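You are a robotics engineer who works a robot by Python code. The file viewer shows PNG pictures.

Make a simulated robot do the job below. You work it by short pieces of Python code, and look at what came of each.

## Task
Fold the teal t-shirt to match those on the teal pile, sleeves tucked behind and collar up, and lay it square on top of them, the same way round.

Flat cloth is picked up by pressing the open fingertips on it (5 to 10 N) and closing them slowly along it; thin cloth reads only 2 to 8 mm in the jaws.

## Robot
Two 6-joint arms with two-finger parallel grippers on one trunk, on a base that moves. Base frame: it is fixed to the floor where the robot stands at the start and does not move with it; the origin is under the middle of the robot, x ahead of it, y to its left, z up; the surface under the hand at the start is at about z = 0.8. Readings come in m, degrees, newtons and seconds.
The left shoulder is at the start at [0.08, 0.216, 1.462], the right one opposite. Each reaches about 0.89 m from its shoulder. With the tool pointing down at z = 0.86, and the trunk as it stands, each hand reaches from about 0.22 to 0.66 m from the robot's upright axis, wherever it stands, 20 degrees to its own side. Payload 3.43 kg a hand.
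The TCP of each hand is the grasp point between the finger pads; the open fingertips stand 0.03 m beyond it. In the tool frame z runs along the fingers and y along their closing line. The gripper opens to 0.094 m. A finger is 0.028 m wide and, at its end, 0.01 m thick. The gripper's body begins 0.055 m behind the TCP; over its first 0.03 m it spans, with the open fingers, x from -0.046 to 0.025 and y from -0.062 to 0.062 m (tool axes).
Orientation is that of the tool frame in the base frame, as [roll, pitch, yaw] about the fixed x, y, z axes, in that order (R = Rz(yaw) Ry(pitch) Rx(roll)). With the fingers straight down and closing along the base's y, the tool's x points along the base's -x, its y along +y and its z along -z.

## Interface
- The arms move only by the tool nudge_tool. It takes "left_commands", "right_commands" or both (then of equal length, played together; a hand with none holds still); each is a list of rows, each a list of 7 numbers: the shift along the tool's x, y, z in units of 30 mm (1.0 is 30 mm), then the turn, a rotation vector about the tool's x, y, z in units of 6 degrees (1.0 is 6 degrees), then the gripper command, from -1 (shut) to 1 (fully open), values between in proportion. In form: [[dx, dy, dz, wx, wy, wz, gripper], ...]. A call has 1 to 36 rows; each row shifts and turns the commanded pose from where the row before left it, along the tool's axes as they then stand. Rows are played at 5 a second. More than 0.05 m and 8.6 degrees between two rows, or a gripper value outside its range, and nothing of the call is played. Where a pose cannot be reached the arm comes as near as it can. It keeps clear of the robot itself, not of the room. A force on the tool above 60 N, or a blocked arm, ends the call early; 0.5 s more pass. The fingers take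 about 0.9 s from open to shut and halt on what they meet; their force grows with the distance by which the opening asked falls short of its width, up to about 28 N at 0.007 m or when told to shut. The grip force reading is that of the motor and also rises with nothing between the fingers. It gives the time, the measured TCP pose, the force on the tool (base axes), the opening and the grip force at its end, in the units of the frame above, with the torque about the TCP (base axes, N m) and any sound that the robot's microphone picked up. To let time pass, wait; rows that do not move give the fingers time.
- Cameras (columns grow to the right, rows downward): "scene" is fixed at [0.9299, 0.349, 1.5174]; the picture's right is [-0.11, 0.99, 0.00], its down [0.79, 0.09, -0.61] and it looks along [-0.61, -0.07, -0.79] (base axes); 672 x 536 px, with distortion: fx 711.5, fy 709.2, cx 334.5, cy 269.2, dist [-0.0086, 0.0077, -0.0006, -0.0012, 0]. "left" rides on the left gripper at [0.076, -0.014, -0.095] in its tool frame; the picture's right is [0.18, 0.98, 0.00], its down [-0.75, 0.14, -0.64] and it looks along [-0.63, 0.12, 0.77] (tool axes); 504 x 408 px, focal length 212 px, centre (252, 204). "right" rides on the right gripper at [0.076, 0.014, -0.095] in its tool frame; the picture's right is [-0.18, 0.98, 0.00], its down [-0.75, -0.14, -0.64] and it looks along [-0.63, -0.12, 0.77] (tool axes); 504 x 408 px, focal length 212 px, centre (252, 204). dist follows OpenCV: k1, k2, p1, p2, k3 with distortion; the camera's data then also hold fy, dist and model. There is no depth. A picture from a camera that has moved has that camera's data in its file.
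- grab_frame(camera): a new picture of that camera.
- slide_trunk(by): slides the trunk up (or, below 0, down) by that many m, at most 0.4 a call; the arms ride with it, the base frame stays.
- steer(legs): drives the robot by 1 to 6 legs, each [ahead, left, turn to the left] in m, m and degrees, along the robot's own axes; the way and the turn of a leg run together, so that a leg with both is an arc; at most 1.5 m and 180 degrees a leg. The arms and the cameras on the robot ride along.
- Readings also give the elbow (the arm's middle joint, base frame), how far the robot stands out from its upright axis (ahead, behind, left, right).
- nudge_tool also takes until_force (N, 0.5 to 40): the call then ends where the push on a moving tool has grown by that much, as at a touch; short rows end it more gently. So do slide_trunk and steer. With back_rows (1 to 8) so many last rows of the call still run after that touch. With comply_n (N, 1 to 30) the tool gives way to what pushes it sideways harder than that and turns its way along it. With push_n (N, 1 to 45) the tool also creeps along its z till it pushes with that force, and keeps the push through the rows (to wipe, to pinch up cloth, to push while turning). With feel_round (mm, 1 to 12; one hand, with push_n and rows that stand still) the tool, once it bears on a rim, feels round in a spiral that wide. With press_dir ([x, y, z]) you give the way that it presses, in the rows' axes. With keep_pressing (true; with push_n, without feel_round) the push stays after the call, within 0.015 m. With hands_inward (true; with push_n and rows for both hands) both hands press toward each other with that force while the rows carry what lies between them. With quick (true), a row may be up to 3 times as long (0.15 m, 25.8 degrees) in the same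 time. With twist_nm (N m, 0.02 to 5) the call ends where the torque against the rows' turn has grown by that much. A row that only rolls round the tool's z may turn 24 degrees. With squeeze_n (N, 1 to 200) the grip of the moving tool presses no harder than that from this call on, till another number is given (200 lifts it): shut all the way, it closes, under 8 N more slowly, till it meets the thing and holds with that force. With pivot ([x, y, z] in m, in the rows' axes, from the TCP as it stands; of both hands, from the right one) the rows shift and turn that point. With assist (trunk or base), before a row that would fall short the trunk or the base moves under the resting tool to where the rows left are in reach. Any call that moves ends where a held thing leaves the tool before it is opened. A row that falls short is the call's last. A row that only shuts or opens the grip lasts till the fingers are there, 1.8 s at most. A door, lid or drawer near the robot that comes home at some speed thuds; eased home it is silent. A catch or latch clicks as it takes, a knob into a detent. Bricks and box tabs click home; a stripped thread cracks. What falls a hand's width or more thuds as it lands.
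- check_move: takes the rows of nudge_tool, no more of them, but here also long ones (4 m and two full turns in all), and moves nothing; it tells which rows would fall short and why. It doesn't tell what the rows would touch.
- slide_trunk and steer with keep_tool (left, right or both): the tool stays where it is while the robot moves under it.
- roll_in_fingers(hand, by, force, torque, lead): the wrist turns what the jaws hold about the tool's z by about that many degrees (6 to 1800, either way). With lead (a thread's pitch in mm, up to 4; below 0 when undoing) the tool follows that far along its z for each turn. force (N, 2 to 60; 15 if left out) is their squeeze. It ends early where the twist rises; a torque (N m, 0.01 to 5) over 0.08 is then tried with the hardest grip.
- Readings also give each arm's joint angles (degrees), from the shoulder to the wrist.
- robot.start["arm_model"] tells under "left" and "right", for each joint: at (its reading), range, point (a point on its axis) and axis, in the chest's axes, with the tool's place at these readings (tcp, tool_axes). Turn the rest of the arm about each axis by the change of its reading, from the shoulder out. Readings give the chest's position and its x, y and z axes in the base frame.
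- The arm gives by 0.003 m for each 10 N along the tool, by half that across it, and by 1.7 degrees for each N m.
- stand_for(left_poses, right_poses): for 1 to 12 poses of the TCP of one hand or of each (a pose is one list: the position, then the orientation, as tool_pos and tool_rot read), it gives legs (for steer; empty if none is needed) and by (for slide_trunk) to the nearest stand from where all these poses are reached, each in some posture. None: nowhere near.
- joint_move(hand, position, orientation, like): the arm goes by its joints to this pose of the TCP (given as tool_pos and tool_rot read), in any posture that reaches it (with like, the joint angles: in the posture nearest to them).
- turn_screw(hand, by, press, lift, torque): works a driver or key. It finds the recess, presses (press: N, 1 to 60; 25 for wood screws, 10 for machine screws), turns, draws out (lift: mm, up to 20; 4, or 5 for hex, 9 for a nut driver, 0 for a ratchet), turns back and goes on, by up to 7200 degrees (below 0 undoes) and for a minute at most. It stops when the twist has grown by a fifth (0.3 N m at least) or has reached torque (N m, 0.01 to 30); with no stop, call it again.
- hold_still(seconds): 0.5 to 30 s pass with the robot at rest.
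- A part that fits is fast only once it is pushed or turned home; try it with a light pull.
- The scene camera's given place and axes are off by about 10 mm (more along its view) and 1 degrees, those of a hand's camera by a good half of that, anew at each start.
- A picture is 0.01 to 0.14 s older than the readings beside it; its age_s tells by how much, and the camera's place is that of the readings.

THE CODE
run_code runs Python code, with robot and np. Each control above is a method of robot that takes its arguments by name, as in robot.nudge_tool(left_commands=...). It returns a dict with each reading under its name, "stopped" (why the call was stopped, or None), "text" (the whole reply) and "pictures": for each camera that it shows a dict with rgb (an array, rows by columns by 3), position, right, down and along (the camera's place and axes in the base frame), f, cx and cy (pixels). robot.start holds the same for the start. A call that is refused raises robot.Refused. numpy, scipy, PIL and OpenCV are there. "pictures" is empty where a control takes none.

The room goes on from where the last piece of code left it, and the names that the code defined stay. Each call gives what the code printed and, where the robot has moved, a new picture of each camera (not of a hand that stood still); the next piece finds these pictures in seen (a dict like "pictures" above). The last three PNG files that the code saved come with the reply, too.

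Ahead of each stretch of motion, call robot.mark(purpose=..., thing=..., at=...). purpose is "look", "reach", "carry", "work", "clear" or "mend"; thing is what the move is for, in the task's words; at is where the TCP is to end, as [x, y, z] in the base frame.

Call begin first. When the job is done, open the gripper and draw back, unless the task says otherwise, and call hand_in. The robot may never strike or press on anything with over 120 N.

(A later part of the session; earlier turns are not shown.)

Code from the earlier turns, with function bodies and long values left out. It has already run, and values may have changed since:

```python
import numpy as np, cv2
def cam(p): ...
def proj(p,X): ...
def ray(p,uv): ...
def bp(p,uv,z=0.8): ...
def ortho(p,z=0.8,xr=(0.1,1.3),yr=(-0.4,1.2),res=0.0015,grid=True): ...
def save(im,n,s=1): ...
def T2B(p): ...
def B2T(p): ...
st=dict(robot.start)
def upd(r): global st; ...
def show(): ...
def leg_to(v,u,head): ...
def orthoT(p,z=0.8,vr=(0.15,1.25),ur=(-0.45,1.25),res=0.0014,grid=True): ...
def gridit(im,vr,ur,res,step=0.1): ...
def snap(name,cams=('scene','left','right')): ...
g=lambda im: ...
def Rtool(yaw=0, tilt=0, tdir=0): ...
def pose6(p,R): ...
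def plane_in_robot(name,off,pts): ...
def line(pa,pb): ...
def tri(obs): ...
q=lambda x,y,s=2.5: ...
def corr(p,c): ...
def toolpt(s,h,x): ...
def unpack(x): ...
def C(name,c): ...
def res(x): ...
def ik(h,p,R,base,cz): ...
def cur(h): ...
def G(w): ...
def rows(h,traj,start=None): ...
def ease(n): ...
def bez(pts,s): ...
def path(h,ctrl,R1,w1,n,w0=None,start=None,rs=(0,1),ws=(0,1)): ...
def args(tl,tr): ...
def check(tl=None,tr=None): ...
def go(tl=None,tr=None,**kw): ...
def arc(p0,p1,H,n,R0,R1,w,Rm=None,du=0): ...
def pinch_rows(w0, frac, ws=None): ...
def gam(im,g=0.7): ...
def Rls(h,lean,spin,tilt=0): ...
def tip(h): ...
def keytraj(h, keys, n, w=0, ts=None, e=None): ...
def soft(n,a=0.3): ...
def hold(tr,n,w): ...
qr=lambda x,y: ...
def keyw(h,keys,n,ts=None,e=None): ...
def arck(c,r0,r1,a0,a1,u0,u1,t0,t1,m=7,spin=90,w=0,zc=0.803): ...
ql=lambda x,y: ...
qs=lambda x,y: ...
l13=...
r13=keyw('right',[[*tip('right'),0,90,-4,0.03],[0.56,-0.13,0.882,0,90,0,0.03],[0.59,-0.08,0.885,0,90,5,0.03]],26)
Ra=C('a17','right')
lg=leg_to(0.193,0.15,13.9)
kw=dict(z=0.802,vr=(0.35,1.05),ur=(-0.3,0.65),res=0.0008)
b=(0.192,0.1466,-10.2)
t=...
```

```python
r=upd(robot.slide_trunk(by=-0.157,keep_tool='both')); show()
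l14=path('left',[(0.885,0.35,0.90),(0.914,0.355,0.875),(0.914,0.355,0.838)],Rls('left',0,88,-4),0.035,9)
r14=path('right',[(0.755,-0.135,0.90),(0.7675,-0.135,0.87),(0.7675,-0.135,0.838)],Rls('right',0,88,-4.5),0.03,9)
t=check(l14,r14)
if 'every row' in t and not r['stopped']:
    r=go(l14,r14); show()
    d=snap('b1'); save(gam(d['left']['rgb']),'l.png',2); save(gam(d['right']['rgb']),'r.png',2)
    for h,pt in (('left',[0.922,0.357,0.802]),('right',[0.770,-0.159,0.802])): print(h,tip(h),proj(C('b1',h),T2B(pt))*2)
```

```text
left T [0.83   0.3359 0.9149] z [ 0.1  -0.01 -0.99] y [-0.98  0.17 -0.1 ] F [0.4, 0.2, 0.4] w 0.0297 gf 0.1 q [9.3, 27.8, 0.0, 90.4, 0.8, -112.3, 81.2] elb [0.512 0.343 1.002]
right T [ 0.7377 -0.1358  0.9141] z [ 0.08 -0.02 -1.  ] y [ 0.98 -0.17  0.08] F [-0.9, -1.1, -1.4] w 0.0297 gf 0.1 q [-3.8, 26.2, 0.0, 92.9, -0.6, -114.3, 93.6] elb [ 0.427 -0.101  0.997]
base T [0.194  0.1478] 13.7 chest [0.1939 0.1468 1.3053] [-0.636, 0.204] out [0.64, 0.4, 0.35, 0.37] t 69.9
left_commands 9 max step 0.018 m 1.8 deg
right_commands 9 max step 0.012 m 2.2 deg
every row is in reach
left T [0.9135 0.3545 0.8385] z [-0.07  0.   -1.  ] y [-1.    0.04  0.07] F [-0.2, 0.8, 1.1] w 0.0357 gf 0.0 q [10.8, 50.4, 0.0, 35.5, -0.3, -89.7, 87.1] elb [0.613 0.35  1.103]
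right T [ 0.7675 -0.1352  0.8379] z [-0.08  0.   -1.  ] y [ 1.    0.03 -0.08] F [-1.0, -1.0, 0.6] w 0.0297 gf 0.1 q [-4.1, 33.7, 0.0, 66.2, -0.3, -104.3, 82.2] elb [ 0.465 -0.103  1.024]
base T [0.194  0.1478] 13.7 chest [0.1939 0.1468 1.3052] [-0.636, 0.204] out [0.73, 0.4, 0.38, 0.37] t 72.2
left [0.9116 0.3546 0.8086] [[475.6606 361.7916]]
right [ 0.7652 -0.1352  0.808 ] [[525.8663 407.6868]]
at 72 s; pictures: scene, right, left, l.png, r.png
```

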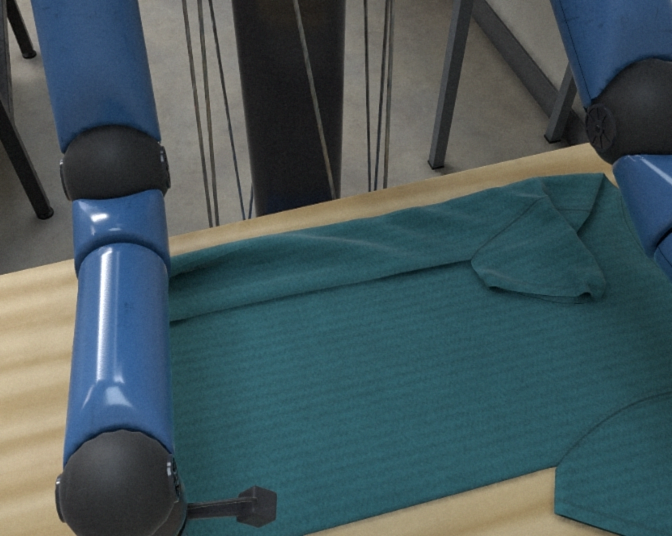

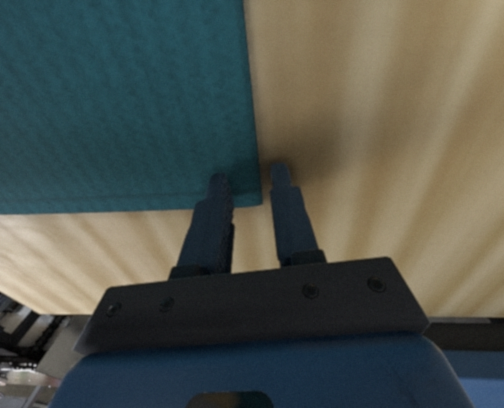

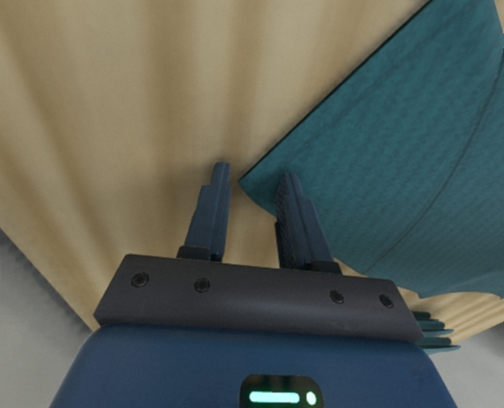

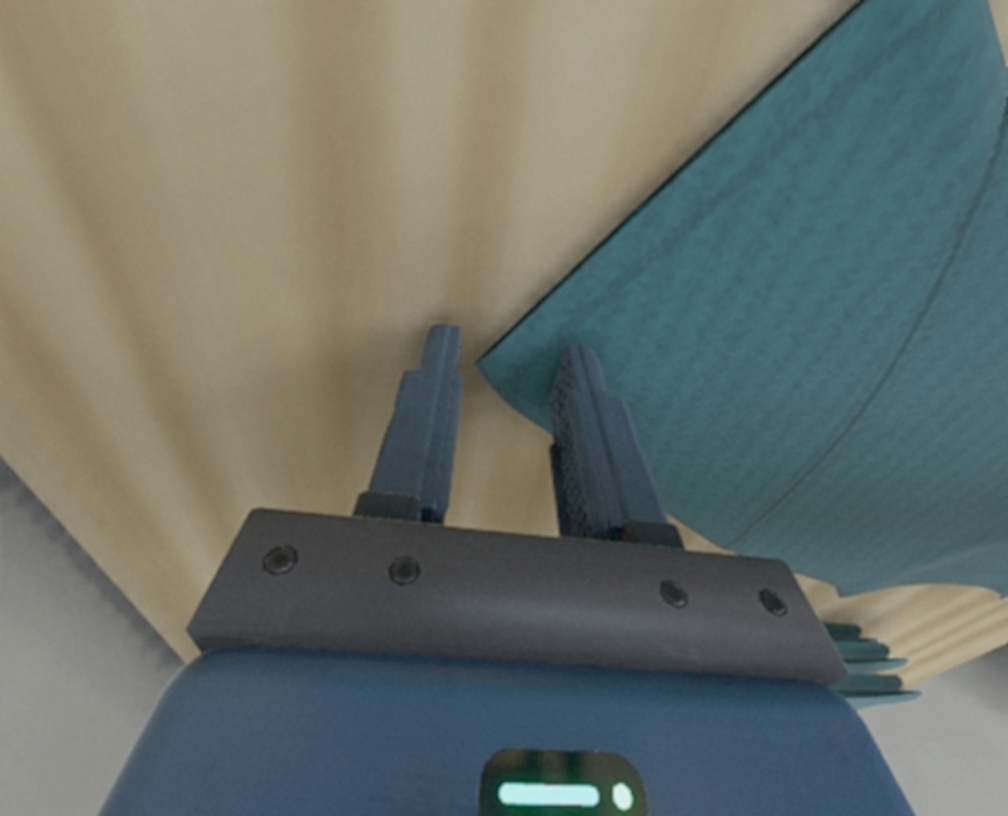

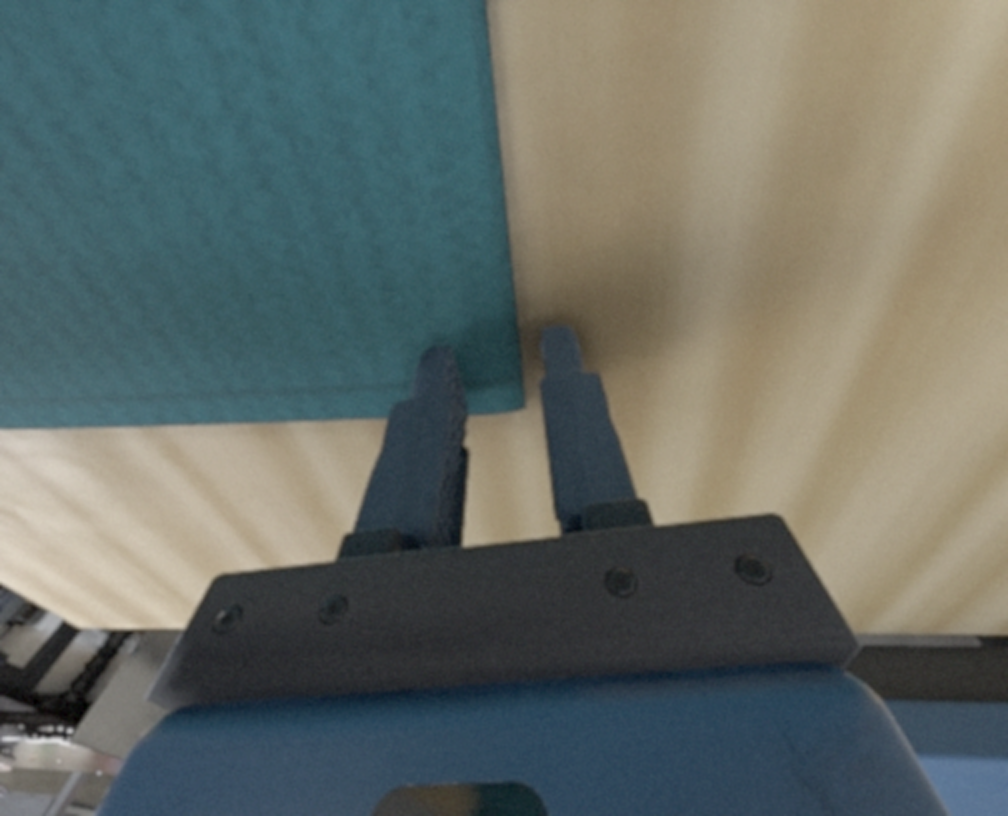

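```python
robot.mark(purpose='reach',thing='teal t-shirt, pinch far sleeve tip and far hem corner',at=T2B([0.898,0.355,0.832]).tolist())
mk=lambda w:[[0,0,0.09,0,0,0,G(w)]]*2+[[0,0,0,0,0,0,G(w)]]*2
r=upd(robot.nudge_tool(left_commands=mk(0.035),right_commands=mk(0.03),push_n=6)); show()
if min(st['left_contact_force'][2],st['right_contact_force'][2])>2.5:
    r=upd(robot.nudge_tool(left_commands=pinch_rows(0.0355,0.97,[0.030,0.024,0.018,0.012,0,0]),right_commands=pinch_rows(0.03,-0.97,[0.0255,0.021,0.0165,0.012,0,0]),push_n=6)); show()
    d=snap('b2'); save(gam(d['left']['rgb']),'l.png',2); save(gam(d['right']['rgb']),'r.png',2)
```

```text
left T [0.9119 0.3551 0.8315] z [-0.06  0.   -1.  ] y [-1.    0.04  0.06] F [-2.9, -0.5, 7.5] w 0.0352 gf 0.0 q [10.9, 50.8, 0.0, 33.2, -0.2, -87.7, 87.0] elb [0.615 0.35  1.105]
right T [ 0.7659 -0.1356  0.8318] z [-0.07 -0.   -1.  ] y [ 1.    0.03 -0.07] F [3.4, -0.5, 5.6] w 0.0297 gf 0.6 q [-4.1, 33.3, 0.0, 65.7, -0.4, -102.9, 82.3] elb [ 0.463 -0.102  1.023]
base T [0.194  0.1477] 13.7 chest [0.1918 0.147  1.3053] [-0.636, 0.204] out [0.73, 0.4, 0.38, 0.37] t 73.5
left T [0.8979 0.3553 0.8317] z [-0.07  0.   -1.  ] y [-1.    0.04  0.07] F [1.6, 0.5, 6.2] w 0.003 gf 7.8 q [10.9, 45.8, 0.0, 43.0, -0.3, -92.7, 87.0] elb [0.596 0.35  1.08 ]
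right T [ 0.7543 -0.1356  0.8322] z [-0.08  0.   -1.  ] y [ 1.    0.04 -0.07] F [-0.2, -0.9, 4.6] w 0.003 gf 28.0 q [-4.0, 31.3, 0.0, 69.2, -0.4, -104.9, 81.8] elb [ 0.453 -0.102  1.015]
base T [0.1941 0.1477] 13.7 chest [0.1925 0.147  1.3053] [-0.636, 0.204] out [0.72, 0.4, 0.38, 0.37] t 75.1
at 75 s; pictures: scene, right, left, l.png, r.png
```

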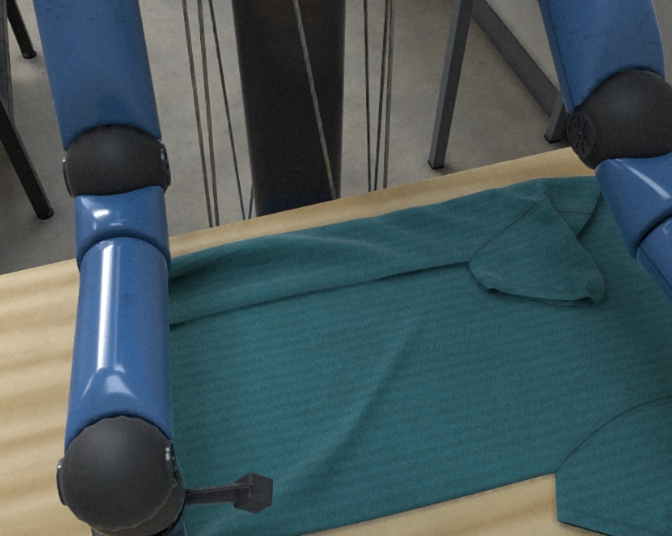

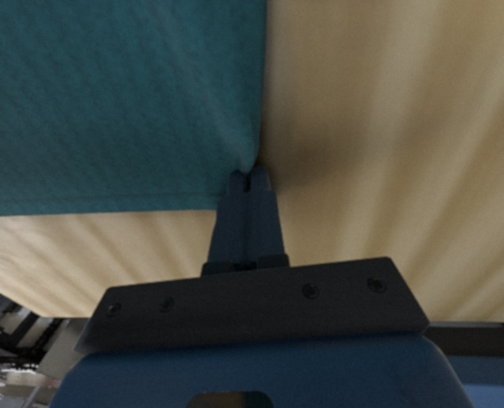

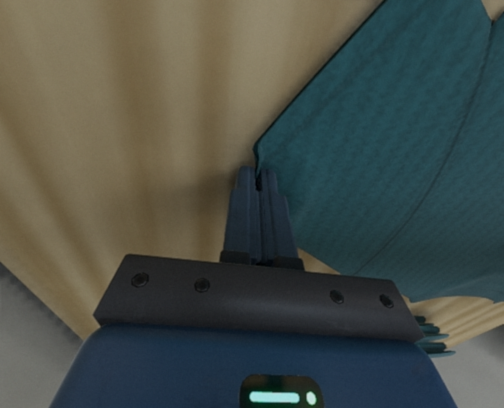

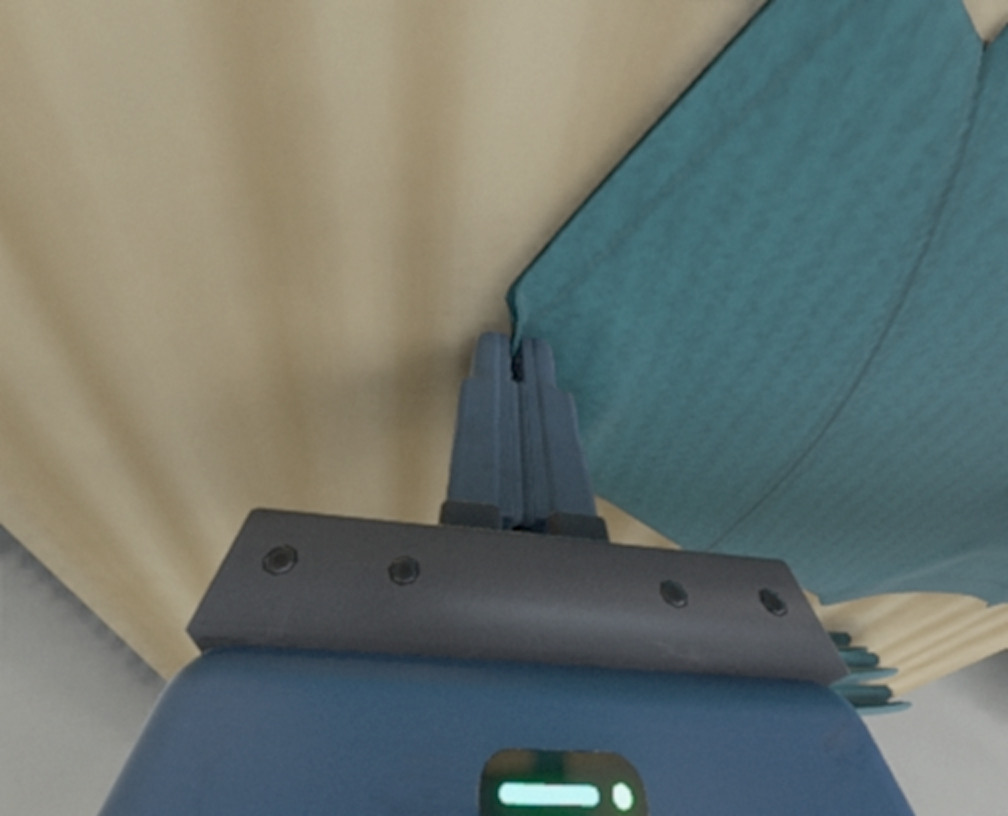

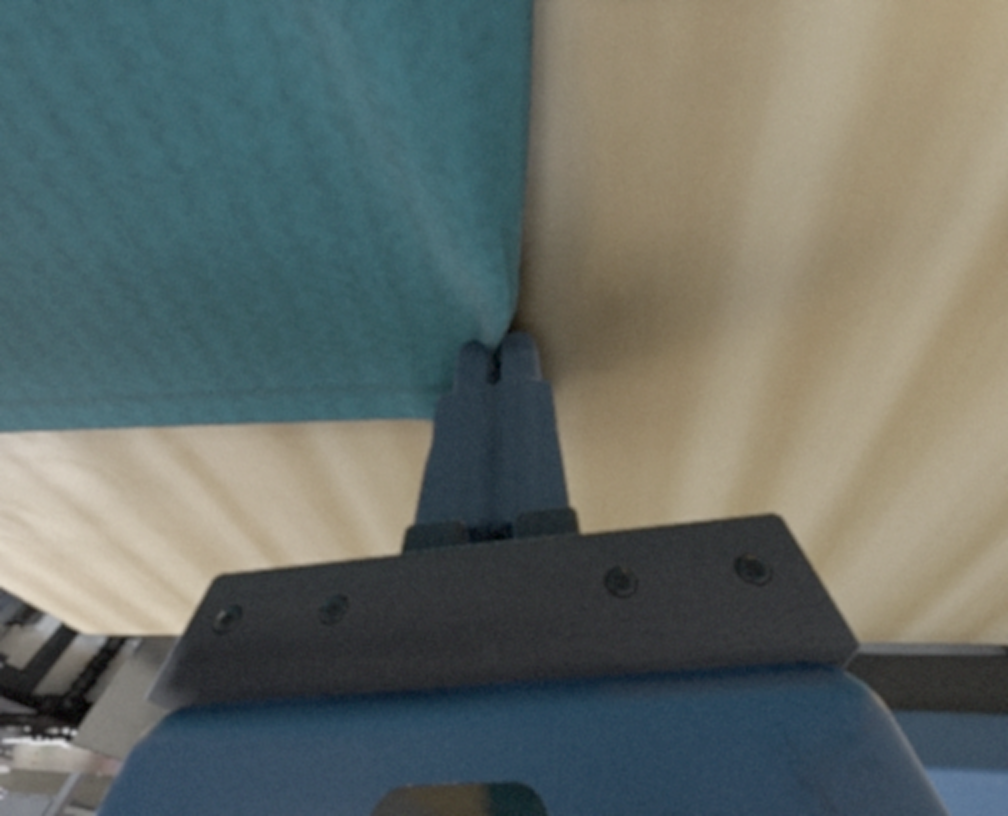

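```python
kw=dict(z=0.812,vr=(0.3,0.95),ur=(-0.3,0.6),res=0.0008)
save(gam(orthoT(C('b2','scene'),**kw)),'os0.png')
kl=arck(0.692,0.203,0.19,0,44,0.355,0.359,-4,14,m=4,spin=88); kl[0][:3]=tip('left')
kr=arck(0.67,0.082,0.077,0,44,-0.1356,-0.1345,-4.5,10,m=4,spin=88); kr[0][:3]=tip('right')
l15=keyw('left',kl,9); r15=keyw('right',kr,9)
t=check(l15,r15)
if 'every row' in t:
    robot.mark(purpose='work',thing='teal t-shirt, fold far side and sleeve over the back',at=T2B([0.50,0.37,0.86]).tolist())
    r=go(l15,r15)
    if not r['stopped']: r=upd(robot.slide_trunk(by=0.19,keep_tool='both'))
    show()
    d=snap('b3'); save(gam(d['scene']['rgb']),'s.png',2)
```

```text
left_commands 9 max step 0.021 m 2.4 deg
right_commands 9 max step 0.009 m 1.9 deg
every row is in reach
left T [0.8213 0.3596 0.9602] z [ 0.24 -0.01 -0.97] y [-0.97  0.03 -0.24] F [0.1, 0.7, -0.7] w 0.003 gf 7.4 q [12.0, 17.3, 0.0, 79.7, 0.9, -83.2, 86.3] elb [0.452 0.35  1.158]
right T [ 0.72   -0.1343  0.8828] z [ 0.17 -0.   -0.99] y [0.99 0.03 0.17] F [-0.8, 0.2, -1.1] w 0.0027 gf 27.9 q [-3.2, 17.2, 0.0, 66.3, 1.0, -74.0, 81.0] elb [ 0.376 -0.097  1.158]
base T [0.194  0.1478] 13.7 chest [0.1938 0.1468 1.4928] [-0.826, 0.014] out [0.62, 0.4, 0.36, 0.37] t 80.7
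at 81 s; pictures: scene, right, left, os0.png, s.png
```

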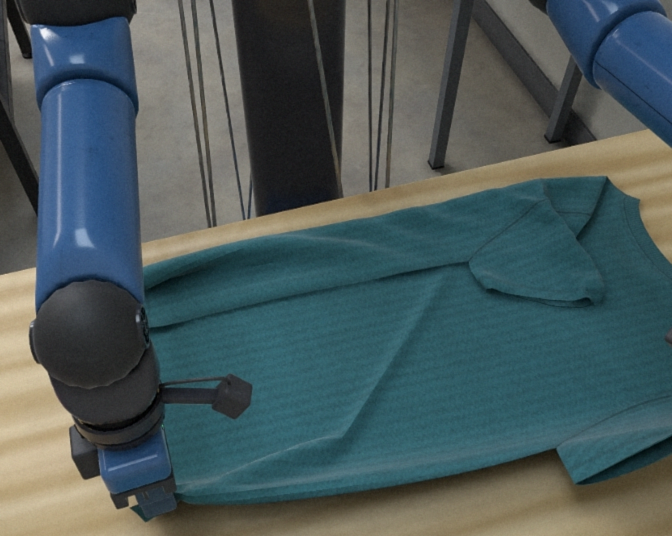

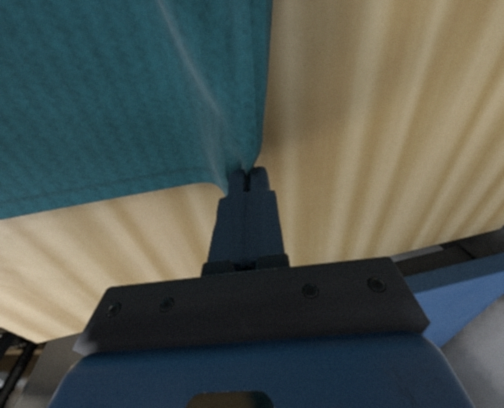

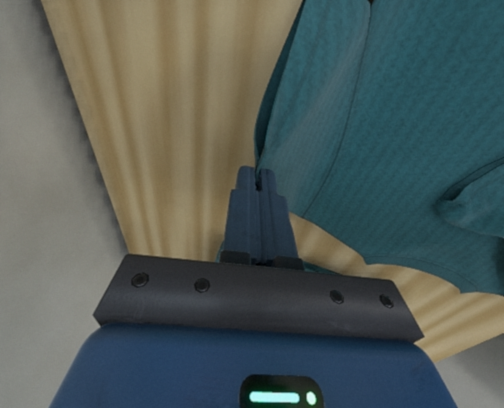

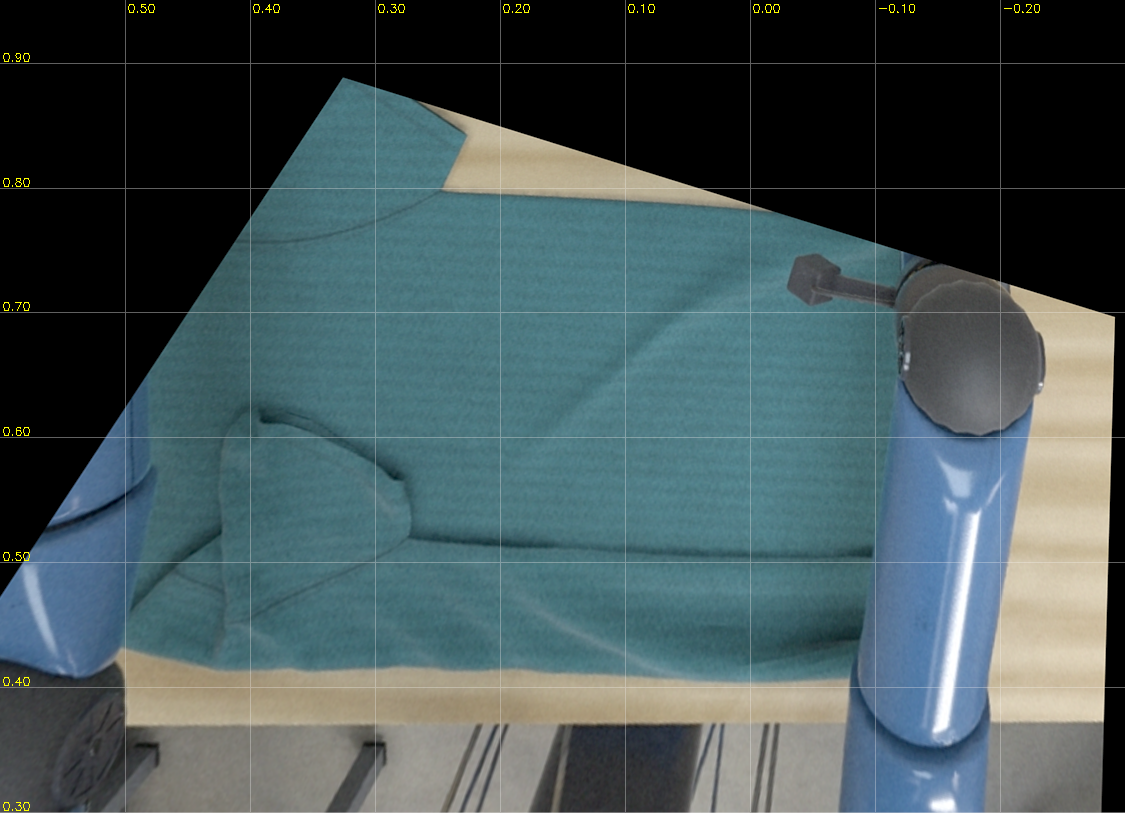

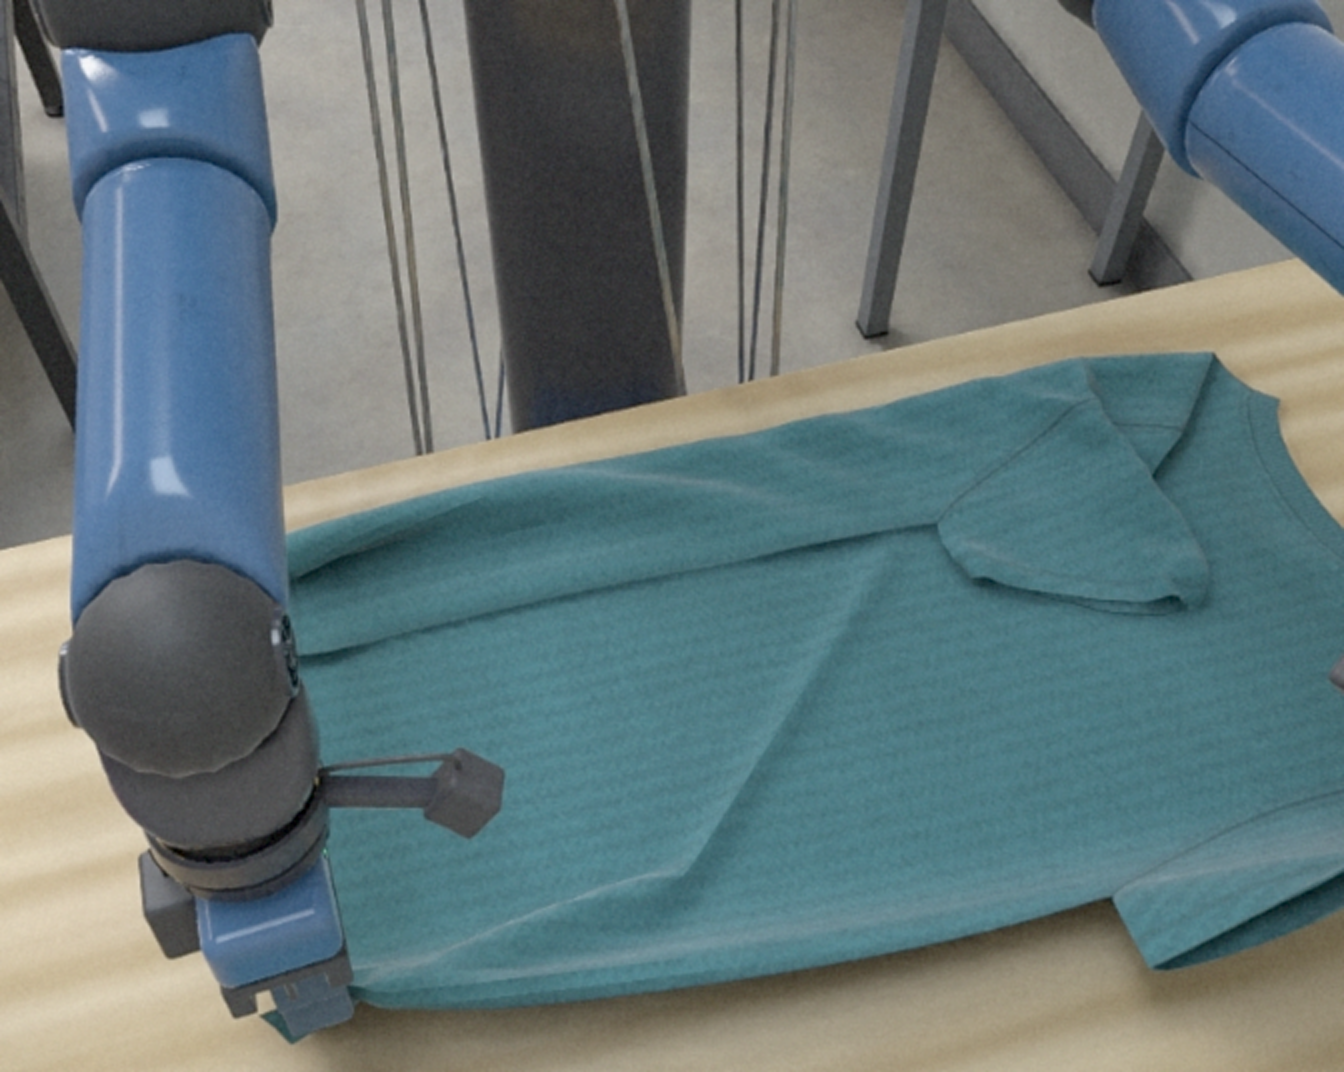

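```python
kl=arck(0.692,0.188,0.176,43,170,0.3596,0.369,14,20,m=7,spin=88); kl[0][:3]=tip('left')
kr=arck(0.674,0.074,0.063,44,165,-0.1343,-0.131,10,18,m=7,spin=88); kr[0][:3]=tip('right')
l16=keyw('left',kl,20); r16=keyw('right',kr,20)
print(np.array(kl).round(3),np.array(kr).round(3))
t=check(l16,r16)
if 'every row' in t:
    r=go(l16,r16); show()
    d=snap('b4'); save(gam(d['scene']['rgb']),'s.png',2)
    save(gam(orthoT(C('b4','scene'),**kw)),'os.png'); save(gam(d['left']['rgb']),'l.png',2)
```

```text
[[ 0.828  0.359  0.931  0.    88.    14.     0.   ]
 [ 0.773  0.361  0.97   0.    88.    15.     0.   ]
 [ 0.707  0.363  0.986  0.    88.    16.     0.   ]
 [ 0.64   0.364  0.978  0.    88.    17.     0.   ]
 [ 0.582  0.366  0.945  0.    88.    18.     0.   ]
 [ 0.54   0.367  0.895  0.    88.    19.     0.   ]
 [ 0.519  0.369  0.834  0.    88.    20.     0.   ]] [[ 0.725 -0.134  0.853  0.    88.    10.     0.   ]
 [ 0.705 -0.134  0.868  0.    88.    11.333  0.   ]
 [ 0.681 -0.133  0.873  0.    88.    12.667  0.   ]
 [ 0.657 -0.133  0.869  0.    88.    14.     0.   ]
 [ 0.636 -0.132  0.858  0.    88.    15.333  0.   ]
 [ 0.621 -0.132  0.84   0.    88.    16.667  0.   ]
 [ 0.613 -0.131  0.819  0.    88.    18.     0.   ]]
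left_commands 20 max step 0.025 m 0.6 deg
right_commands 20 max step 0.009 m 0.7 deg
left hand would fall short: row 16, 17, 18, 19, 20 (row 16: the arm would meet the robot's body; short by 0.02 m and 0.0 degrees; no clear posture reaches the last pose from here; it does with the base 0.071 m ahead and 0.071 to the left; it does with the tool turned by [-6.0, 14.0, 0.0] degrees about the base axes; with assist the robot looks for a place from which the rows are in reach)
at 81 s; pictures: scene
```

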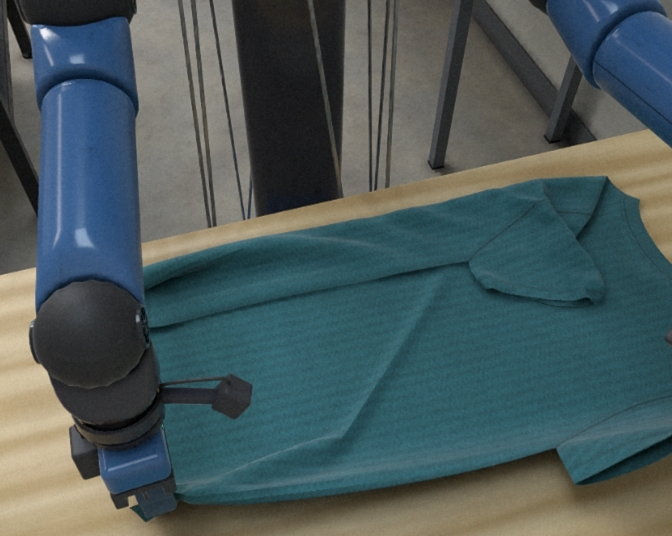

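```python
for k,tt,ll in zip(kl,(14,14,13,11,9,8,8),(0,-1,-3,-6,-9,-10,-10)): k[5]=tt; k[3]=ll
l16=keyw('left',kl,20)
t=check(l16,r16)
if 'every row' in t:
    r=go(l16,r16); show()
    d=snap('b4'); save(gam(d['scene']['rgb']),'s.png',2)
    save(gam(orthoT(C('b4','scene'),**kw)),'os.png'); save(gam(d['left']['rgb']),'l.png',2)
```

```text
left_commands 20 max step 0.024 m 1.4 deg
right_commands 20 max step 0.009 m 0.7 deg
every row is in reach
left T [0.5144 0.3646 0.8636] z [ 0.14  0.17 -0.98] y [-0.99  0.04 -0.13] F [1.2, -0.4, 0.2] w 0.003 gf 7.2 q [4.8, -26.8, 0.0, 107.2, -11.1, -73.6, 96.2] elb [0.18  0.357 1.153]
right T [ 0.6032 -0.1308  0.8483] z [ 0.31 -0.   -0.95] y [0.95 0.04 0.31] F [-1.7, -1.3, 0.8] w 0.0027 gf 27.8 q [-0.4, -5.7, 0.0, 86.9, 3.4, -63.2, 77.2] elb [ 0.235 -0.079  1.129]
base T [0.194  0.1478] 13.7 chest [0.1935 0.1469 1.4929] [-0.826, 0.014] out [0.48, 0.4, 0.35, 0.37] t 85.1
at 85 s; pictures: scene, right, left, s.png, os.png, l.png
```

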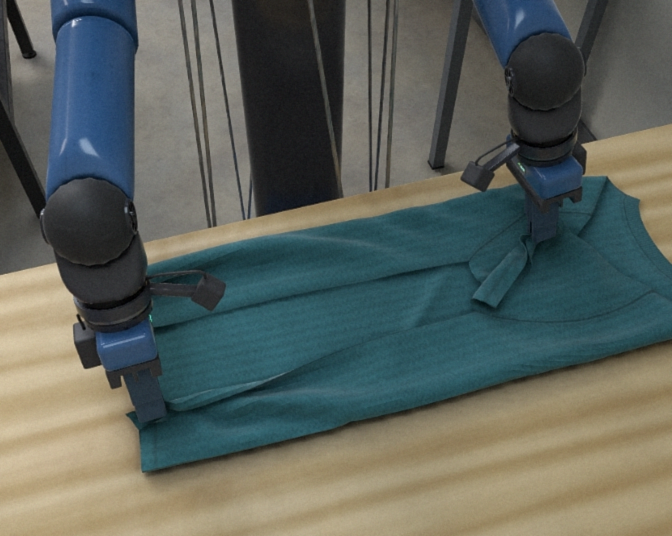

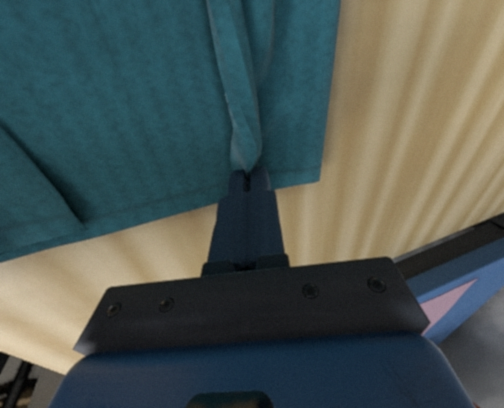

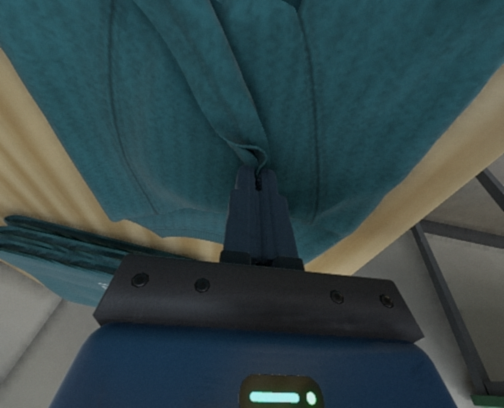

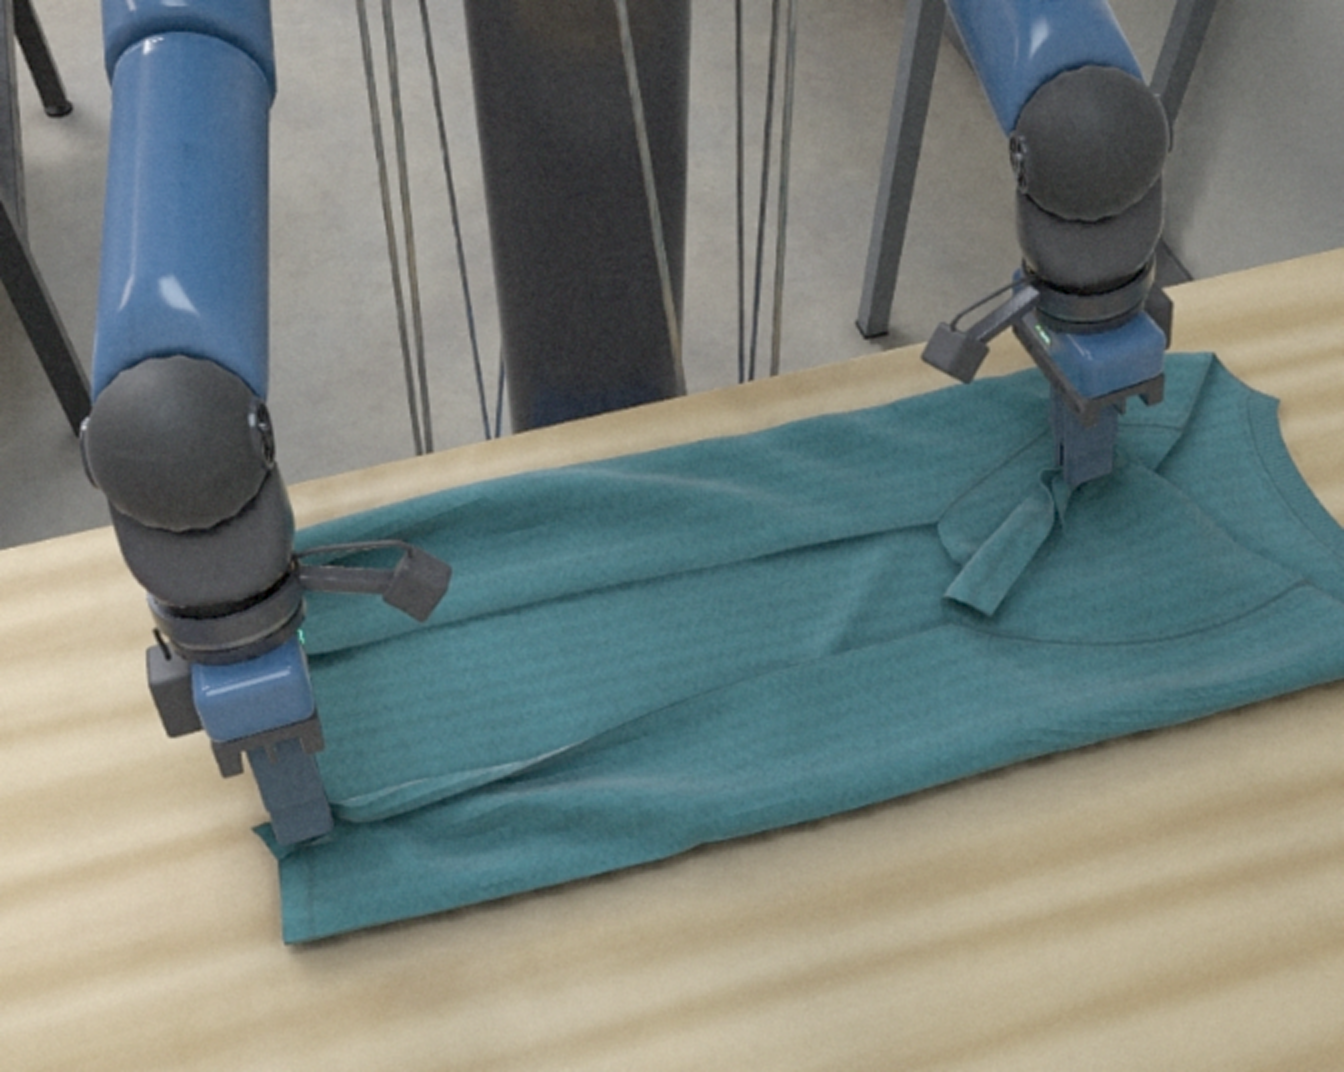

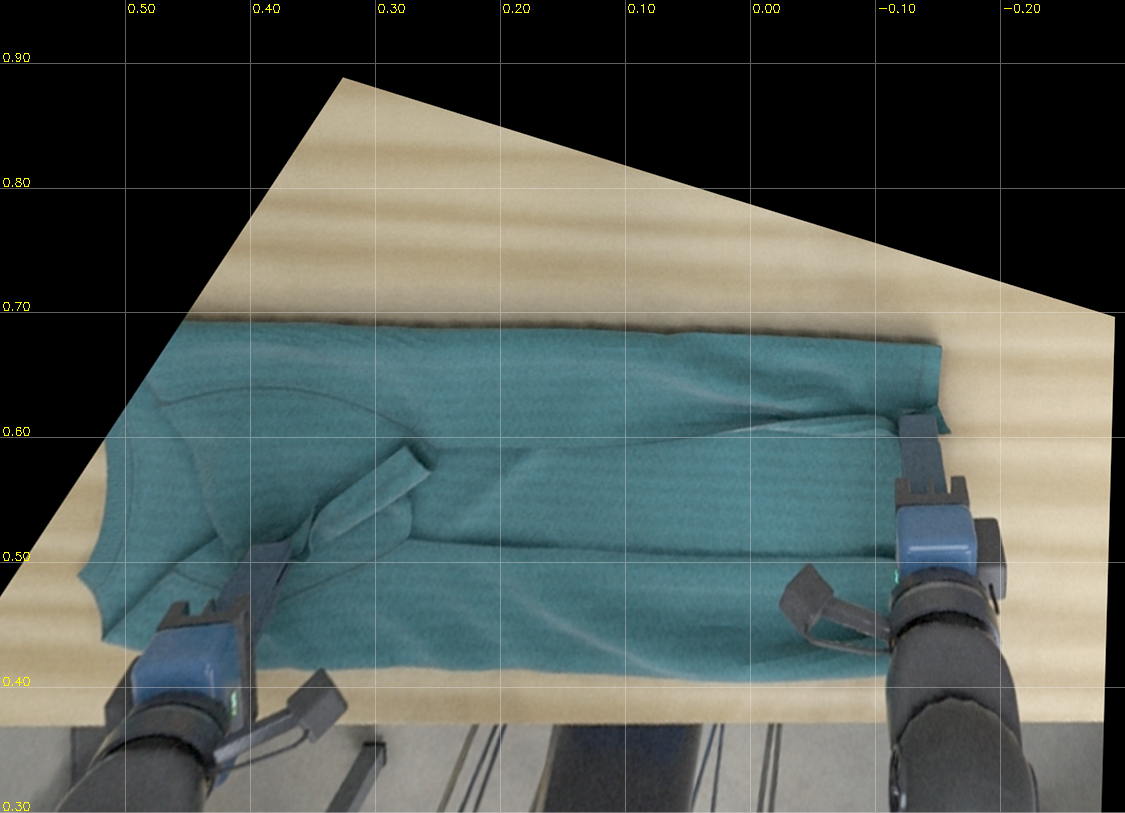

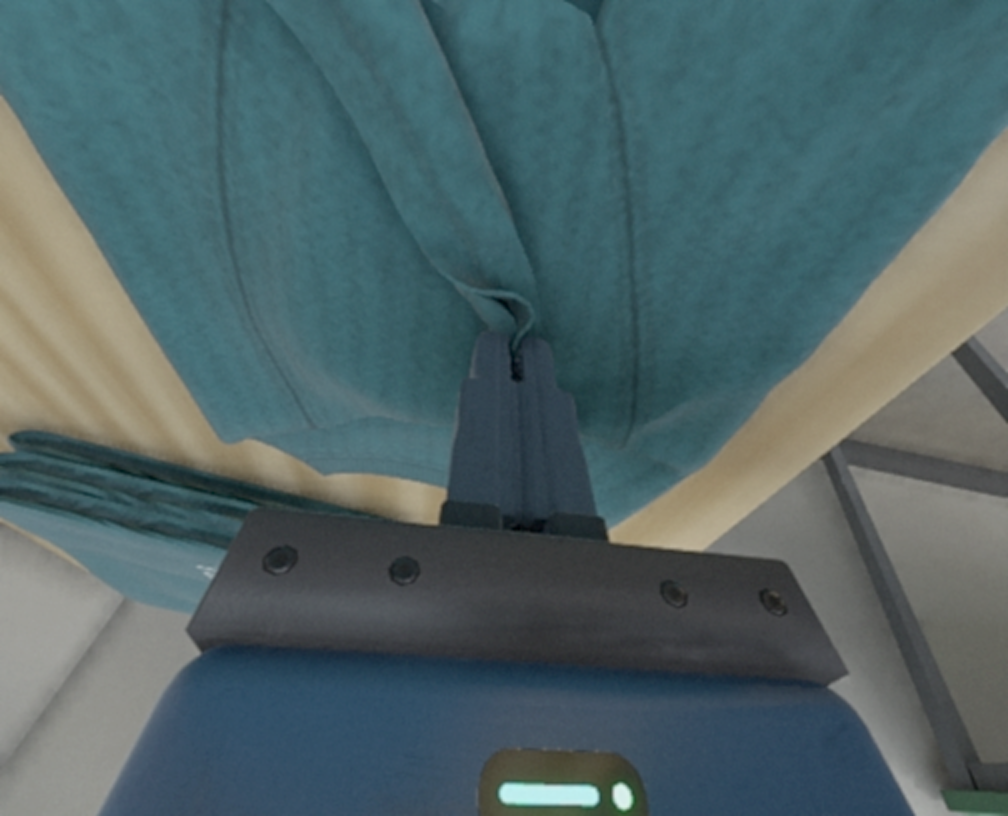

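```python
l17=keyw('left',[[*tip('left'),-10,88,8,0],[0.513,0.369,0.829,-10,88,8,0]],2)
r17=keyw('right',[[*tip('right'),0,88,18,0],[0.608,-0.131,0.815,0,88,18,0]],2)
l18=hold(l17,3,0.02)+keyw('left',[[0.513,0.369,0.829,-10,88,8,0.02],[0.49,0.367,0.836,-10,88,4,0.022],[0.478,0.355,0.86,-8,82,2,0.026],[0.475,0.33,0.90,-4,72,0,0.03]],7)
r18=hold(r17,3,0.02)+keyw('right',[[0.608,-0.131,0.815,0,88,18,0.02],[0.585,-0.131,0.819,0,88,16,0.022],[0.575,-0.131,0.85,0,82,12,0.026],[0.585,-0.125,0.90,0,72,6,0.03]],7)
t=check(l17+l18,r17+r18)
if 'every row' in t:
    r=go(l17,r17)
    robot.mark(purpose='clear',thing='teal t-shirt, far side',at=T2B(l18[-1][0]).tolist())
    r=go(l18,r18); show()
    d=snap('b5'); save(gam(d['scene']['rgb']),'s.png',2)
    save(gam(orthoT(C('b5','scene'),**kw)),'os.png'); save(gam(d['right']['rgb']),'r.png',2)
```

```text
left_commands 12 max step 0.020 m 4.7 deg
right_commands 12 max step 0.022 m 5.0 deg
every row is in reach
left T [0.4758 0.3284 0.9299] z [-0.    0.07 -1.  ] y [-0.95  0.31  0.03] F [0.4, 0.4, 0.1] w 0.029 gf 0.0 q [-0.5, -29.9, 0.0, 121.9, -3.9, -93.0, 82.4] elb [0.164 0.373 1.16 ]
right T [ 0.5825 -0.1246  0.9299] z [ 0.1  0.  -1. ] y [0.95 0.3  0.09] F [0.0, -0.4, -0.6] w 0.0288 gf 0.0 q [-2.1, -4.0, 0.0, 101.6, 0.9, -92.1, 64.6] elb [ 0.246 -0.081  1.129]
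base T [0.1941 0.1477] 13.7 chest [0.1932 0.1467 1.4928] [-0.826, 0.014] out [0.48, 0.4, 0.35, 0.37] t 88.6
at 89 s; pictures: scene, right, left, s.png, os.png, r.png
```

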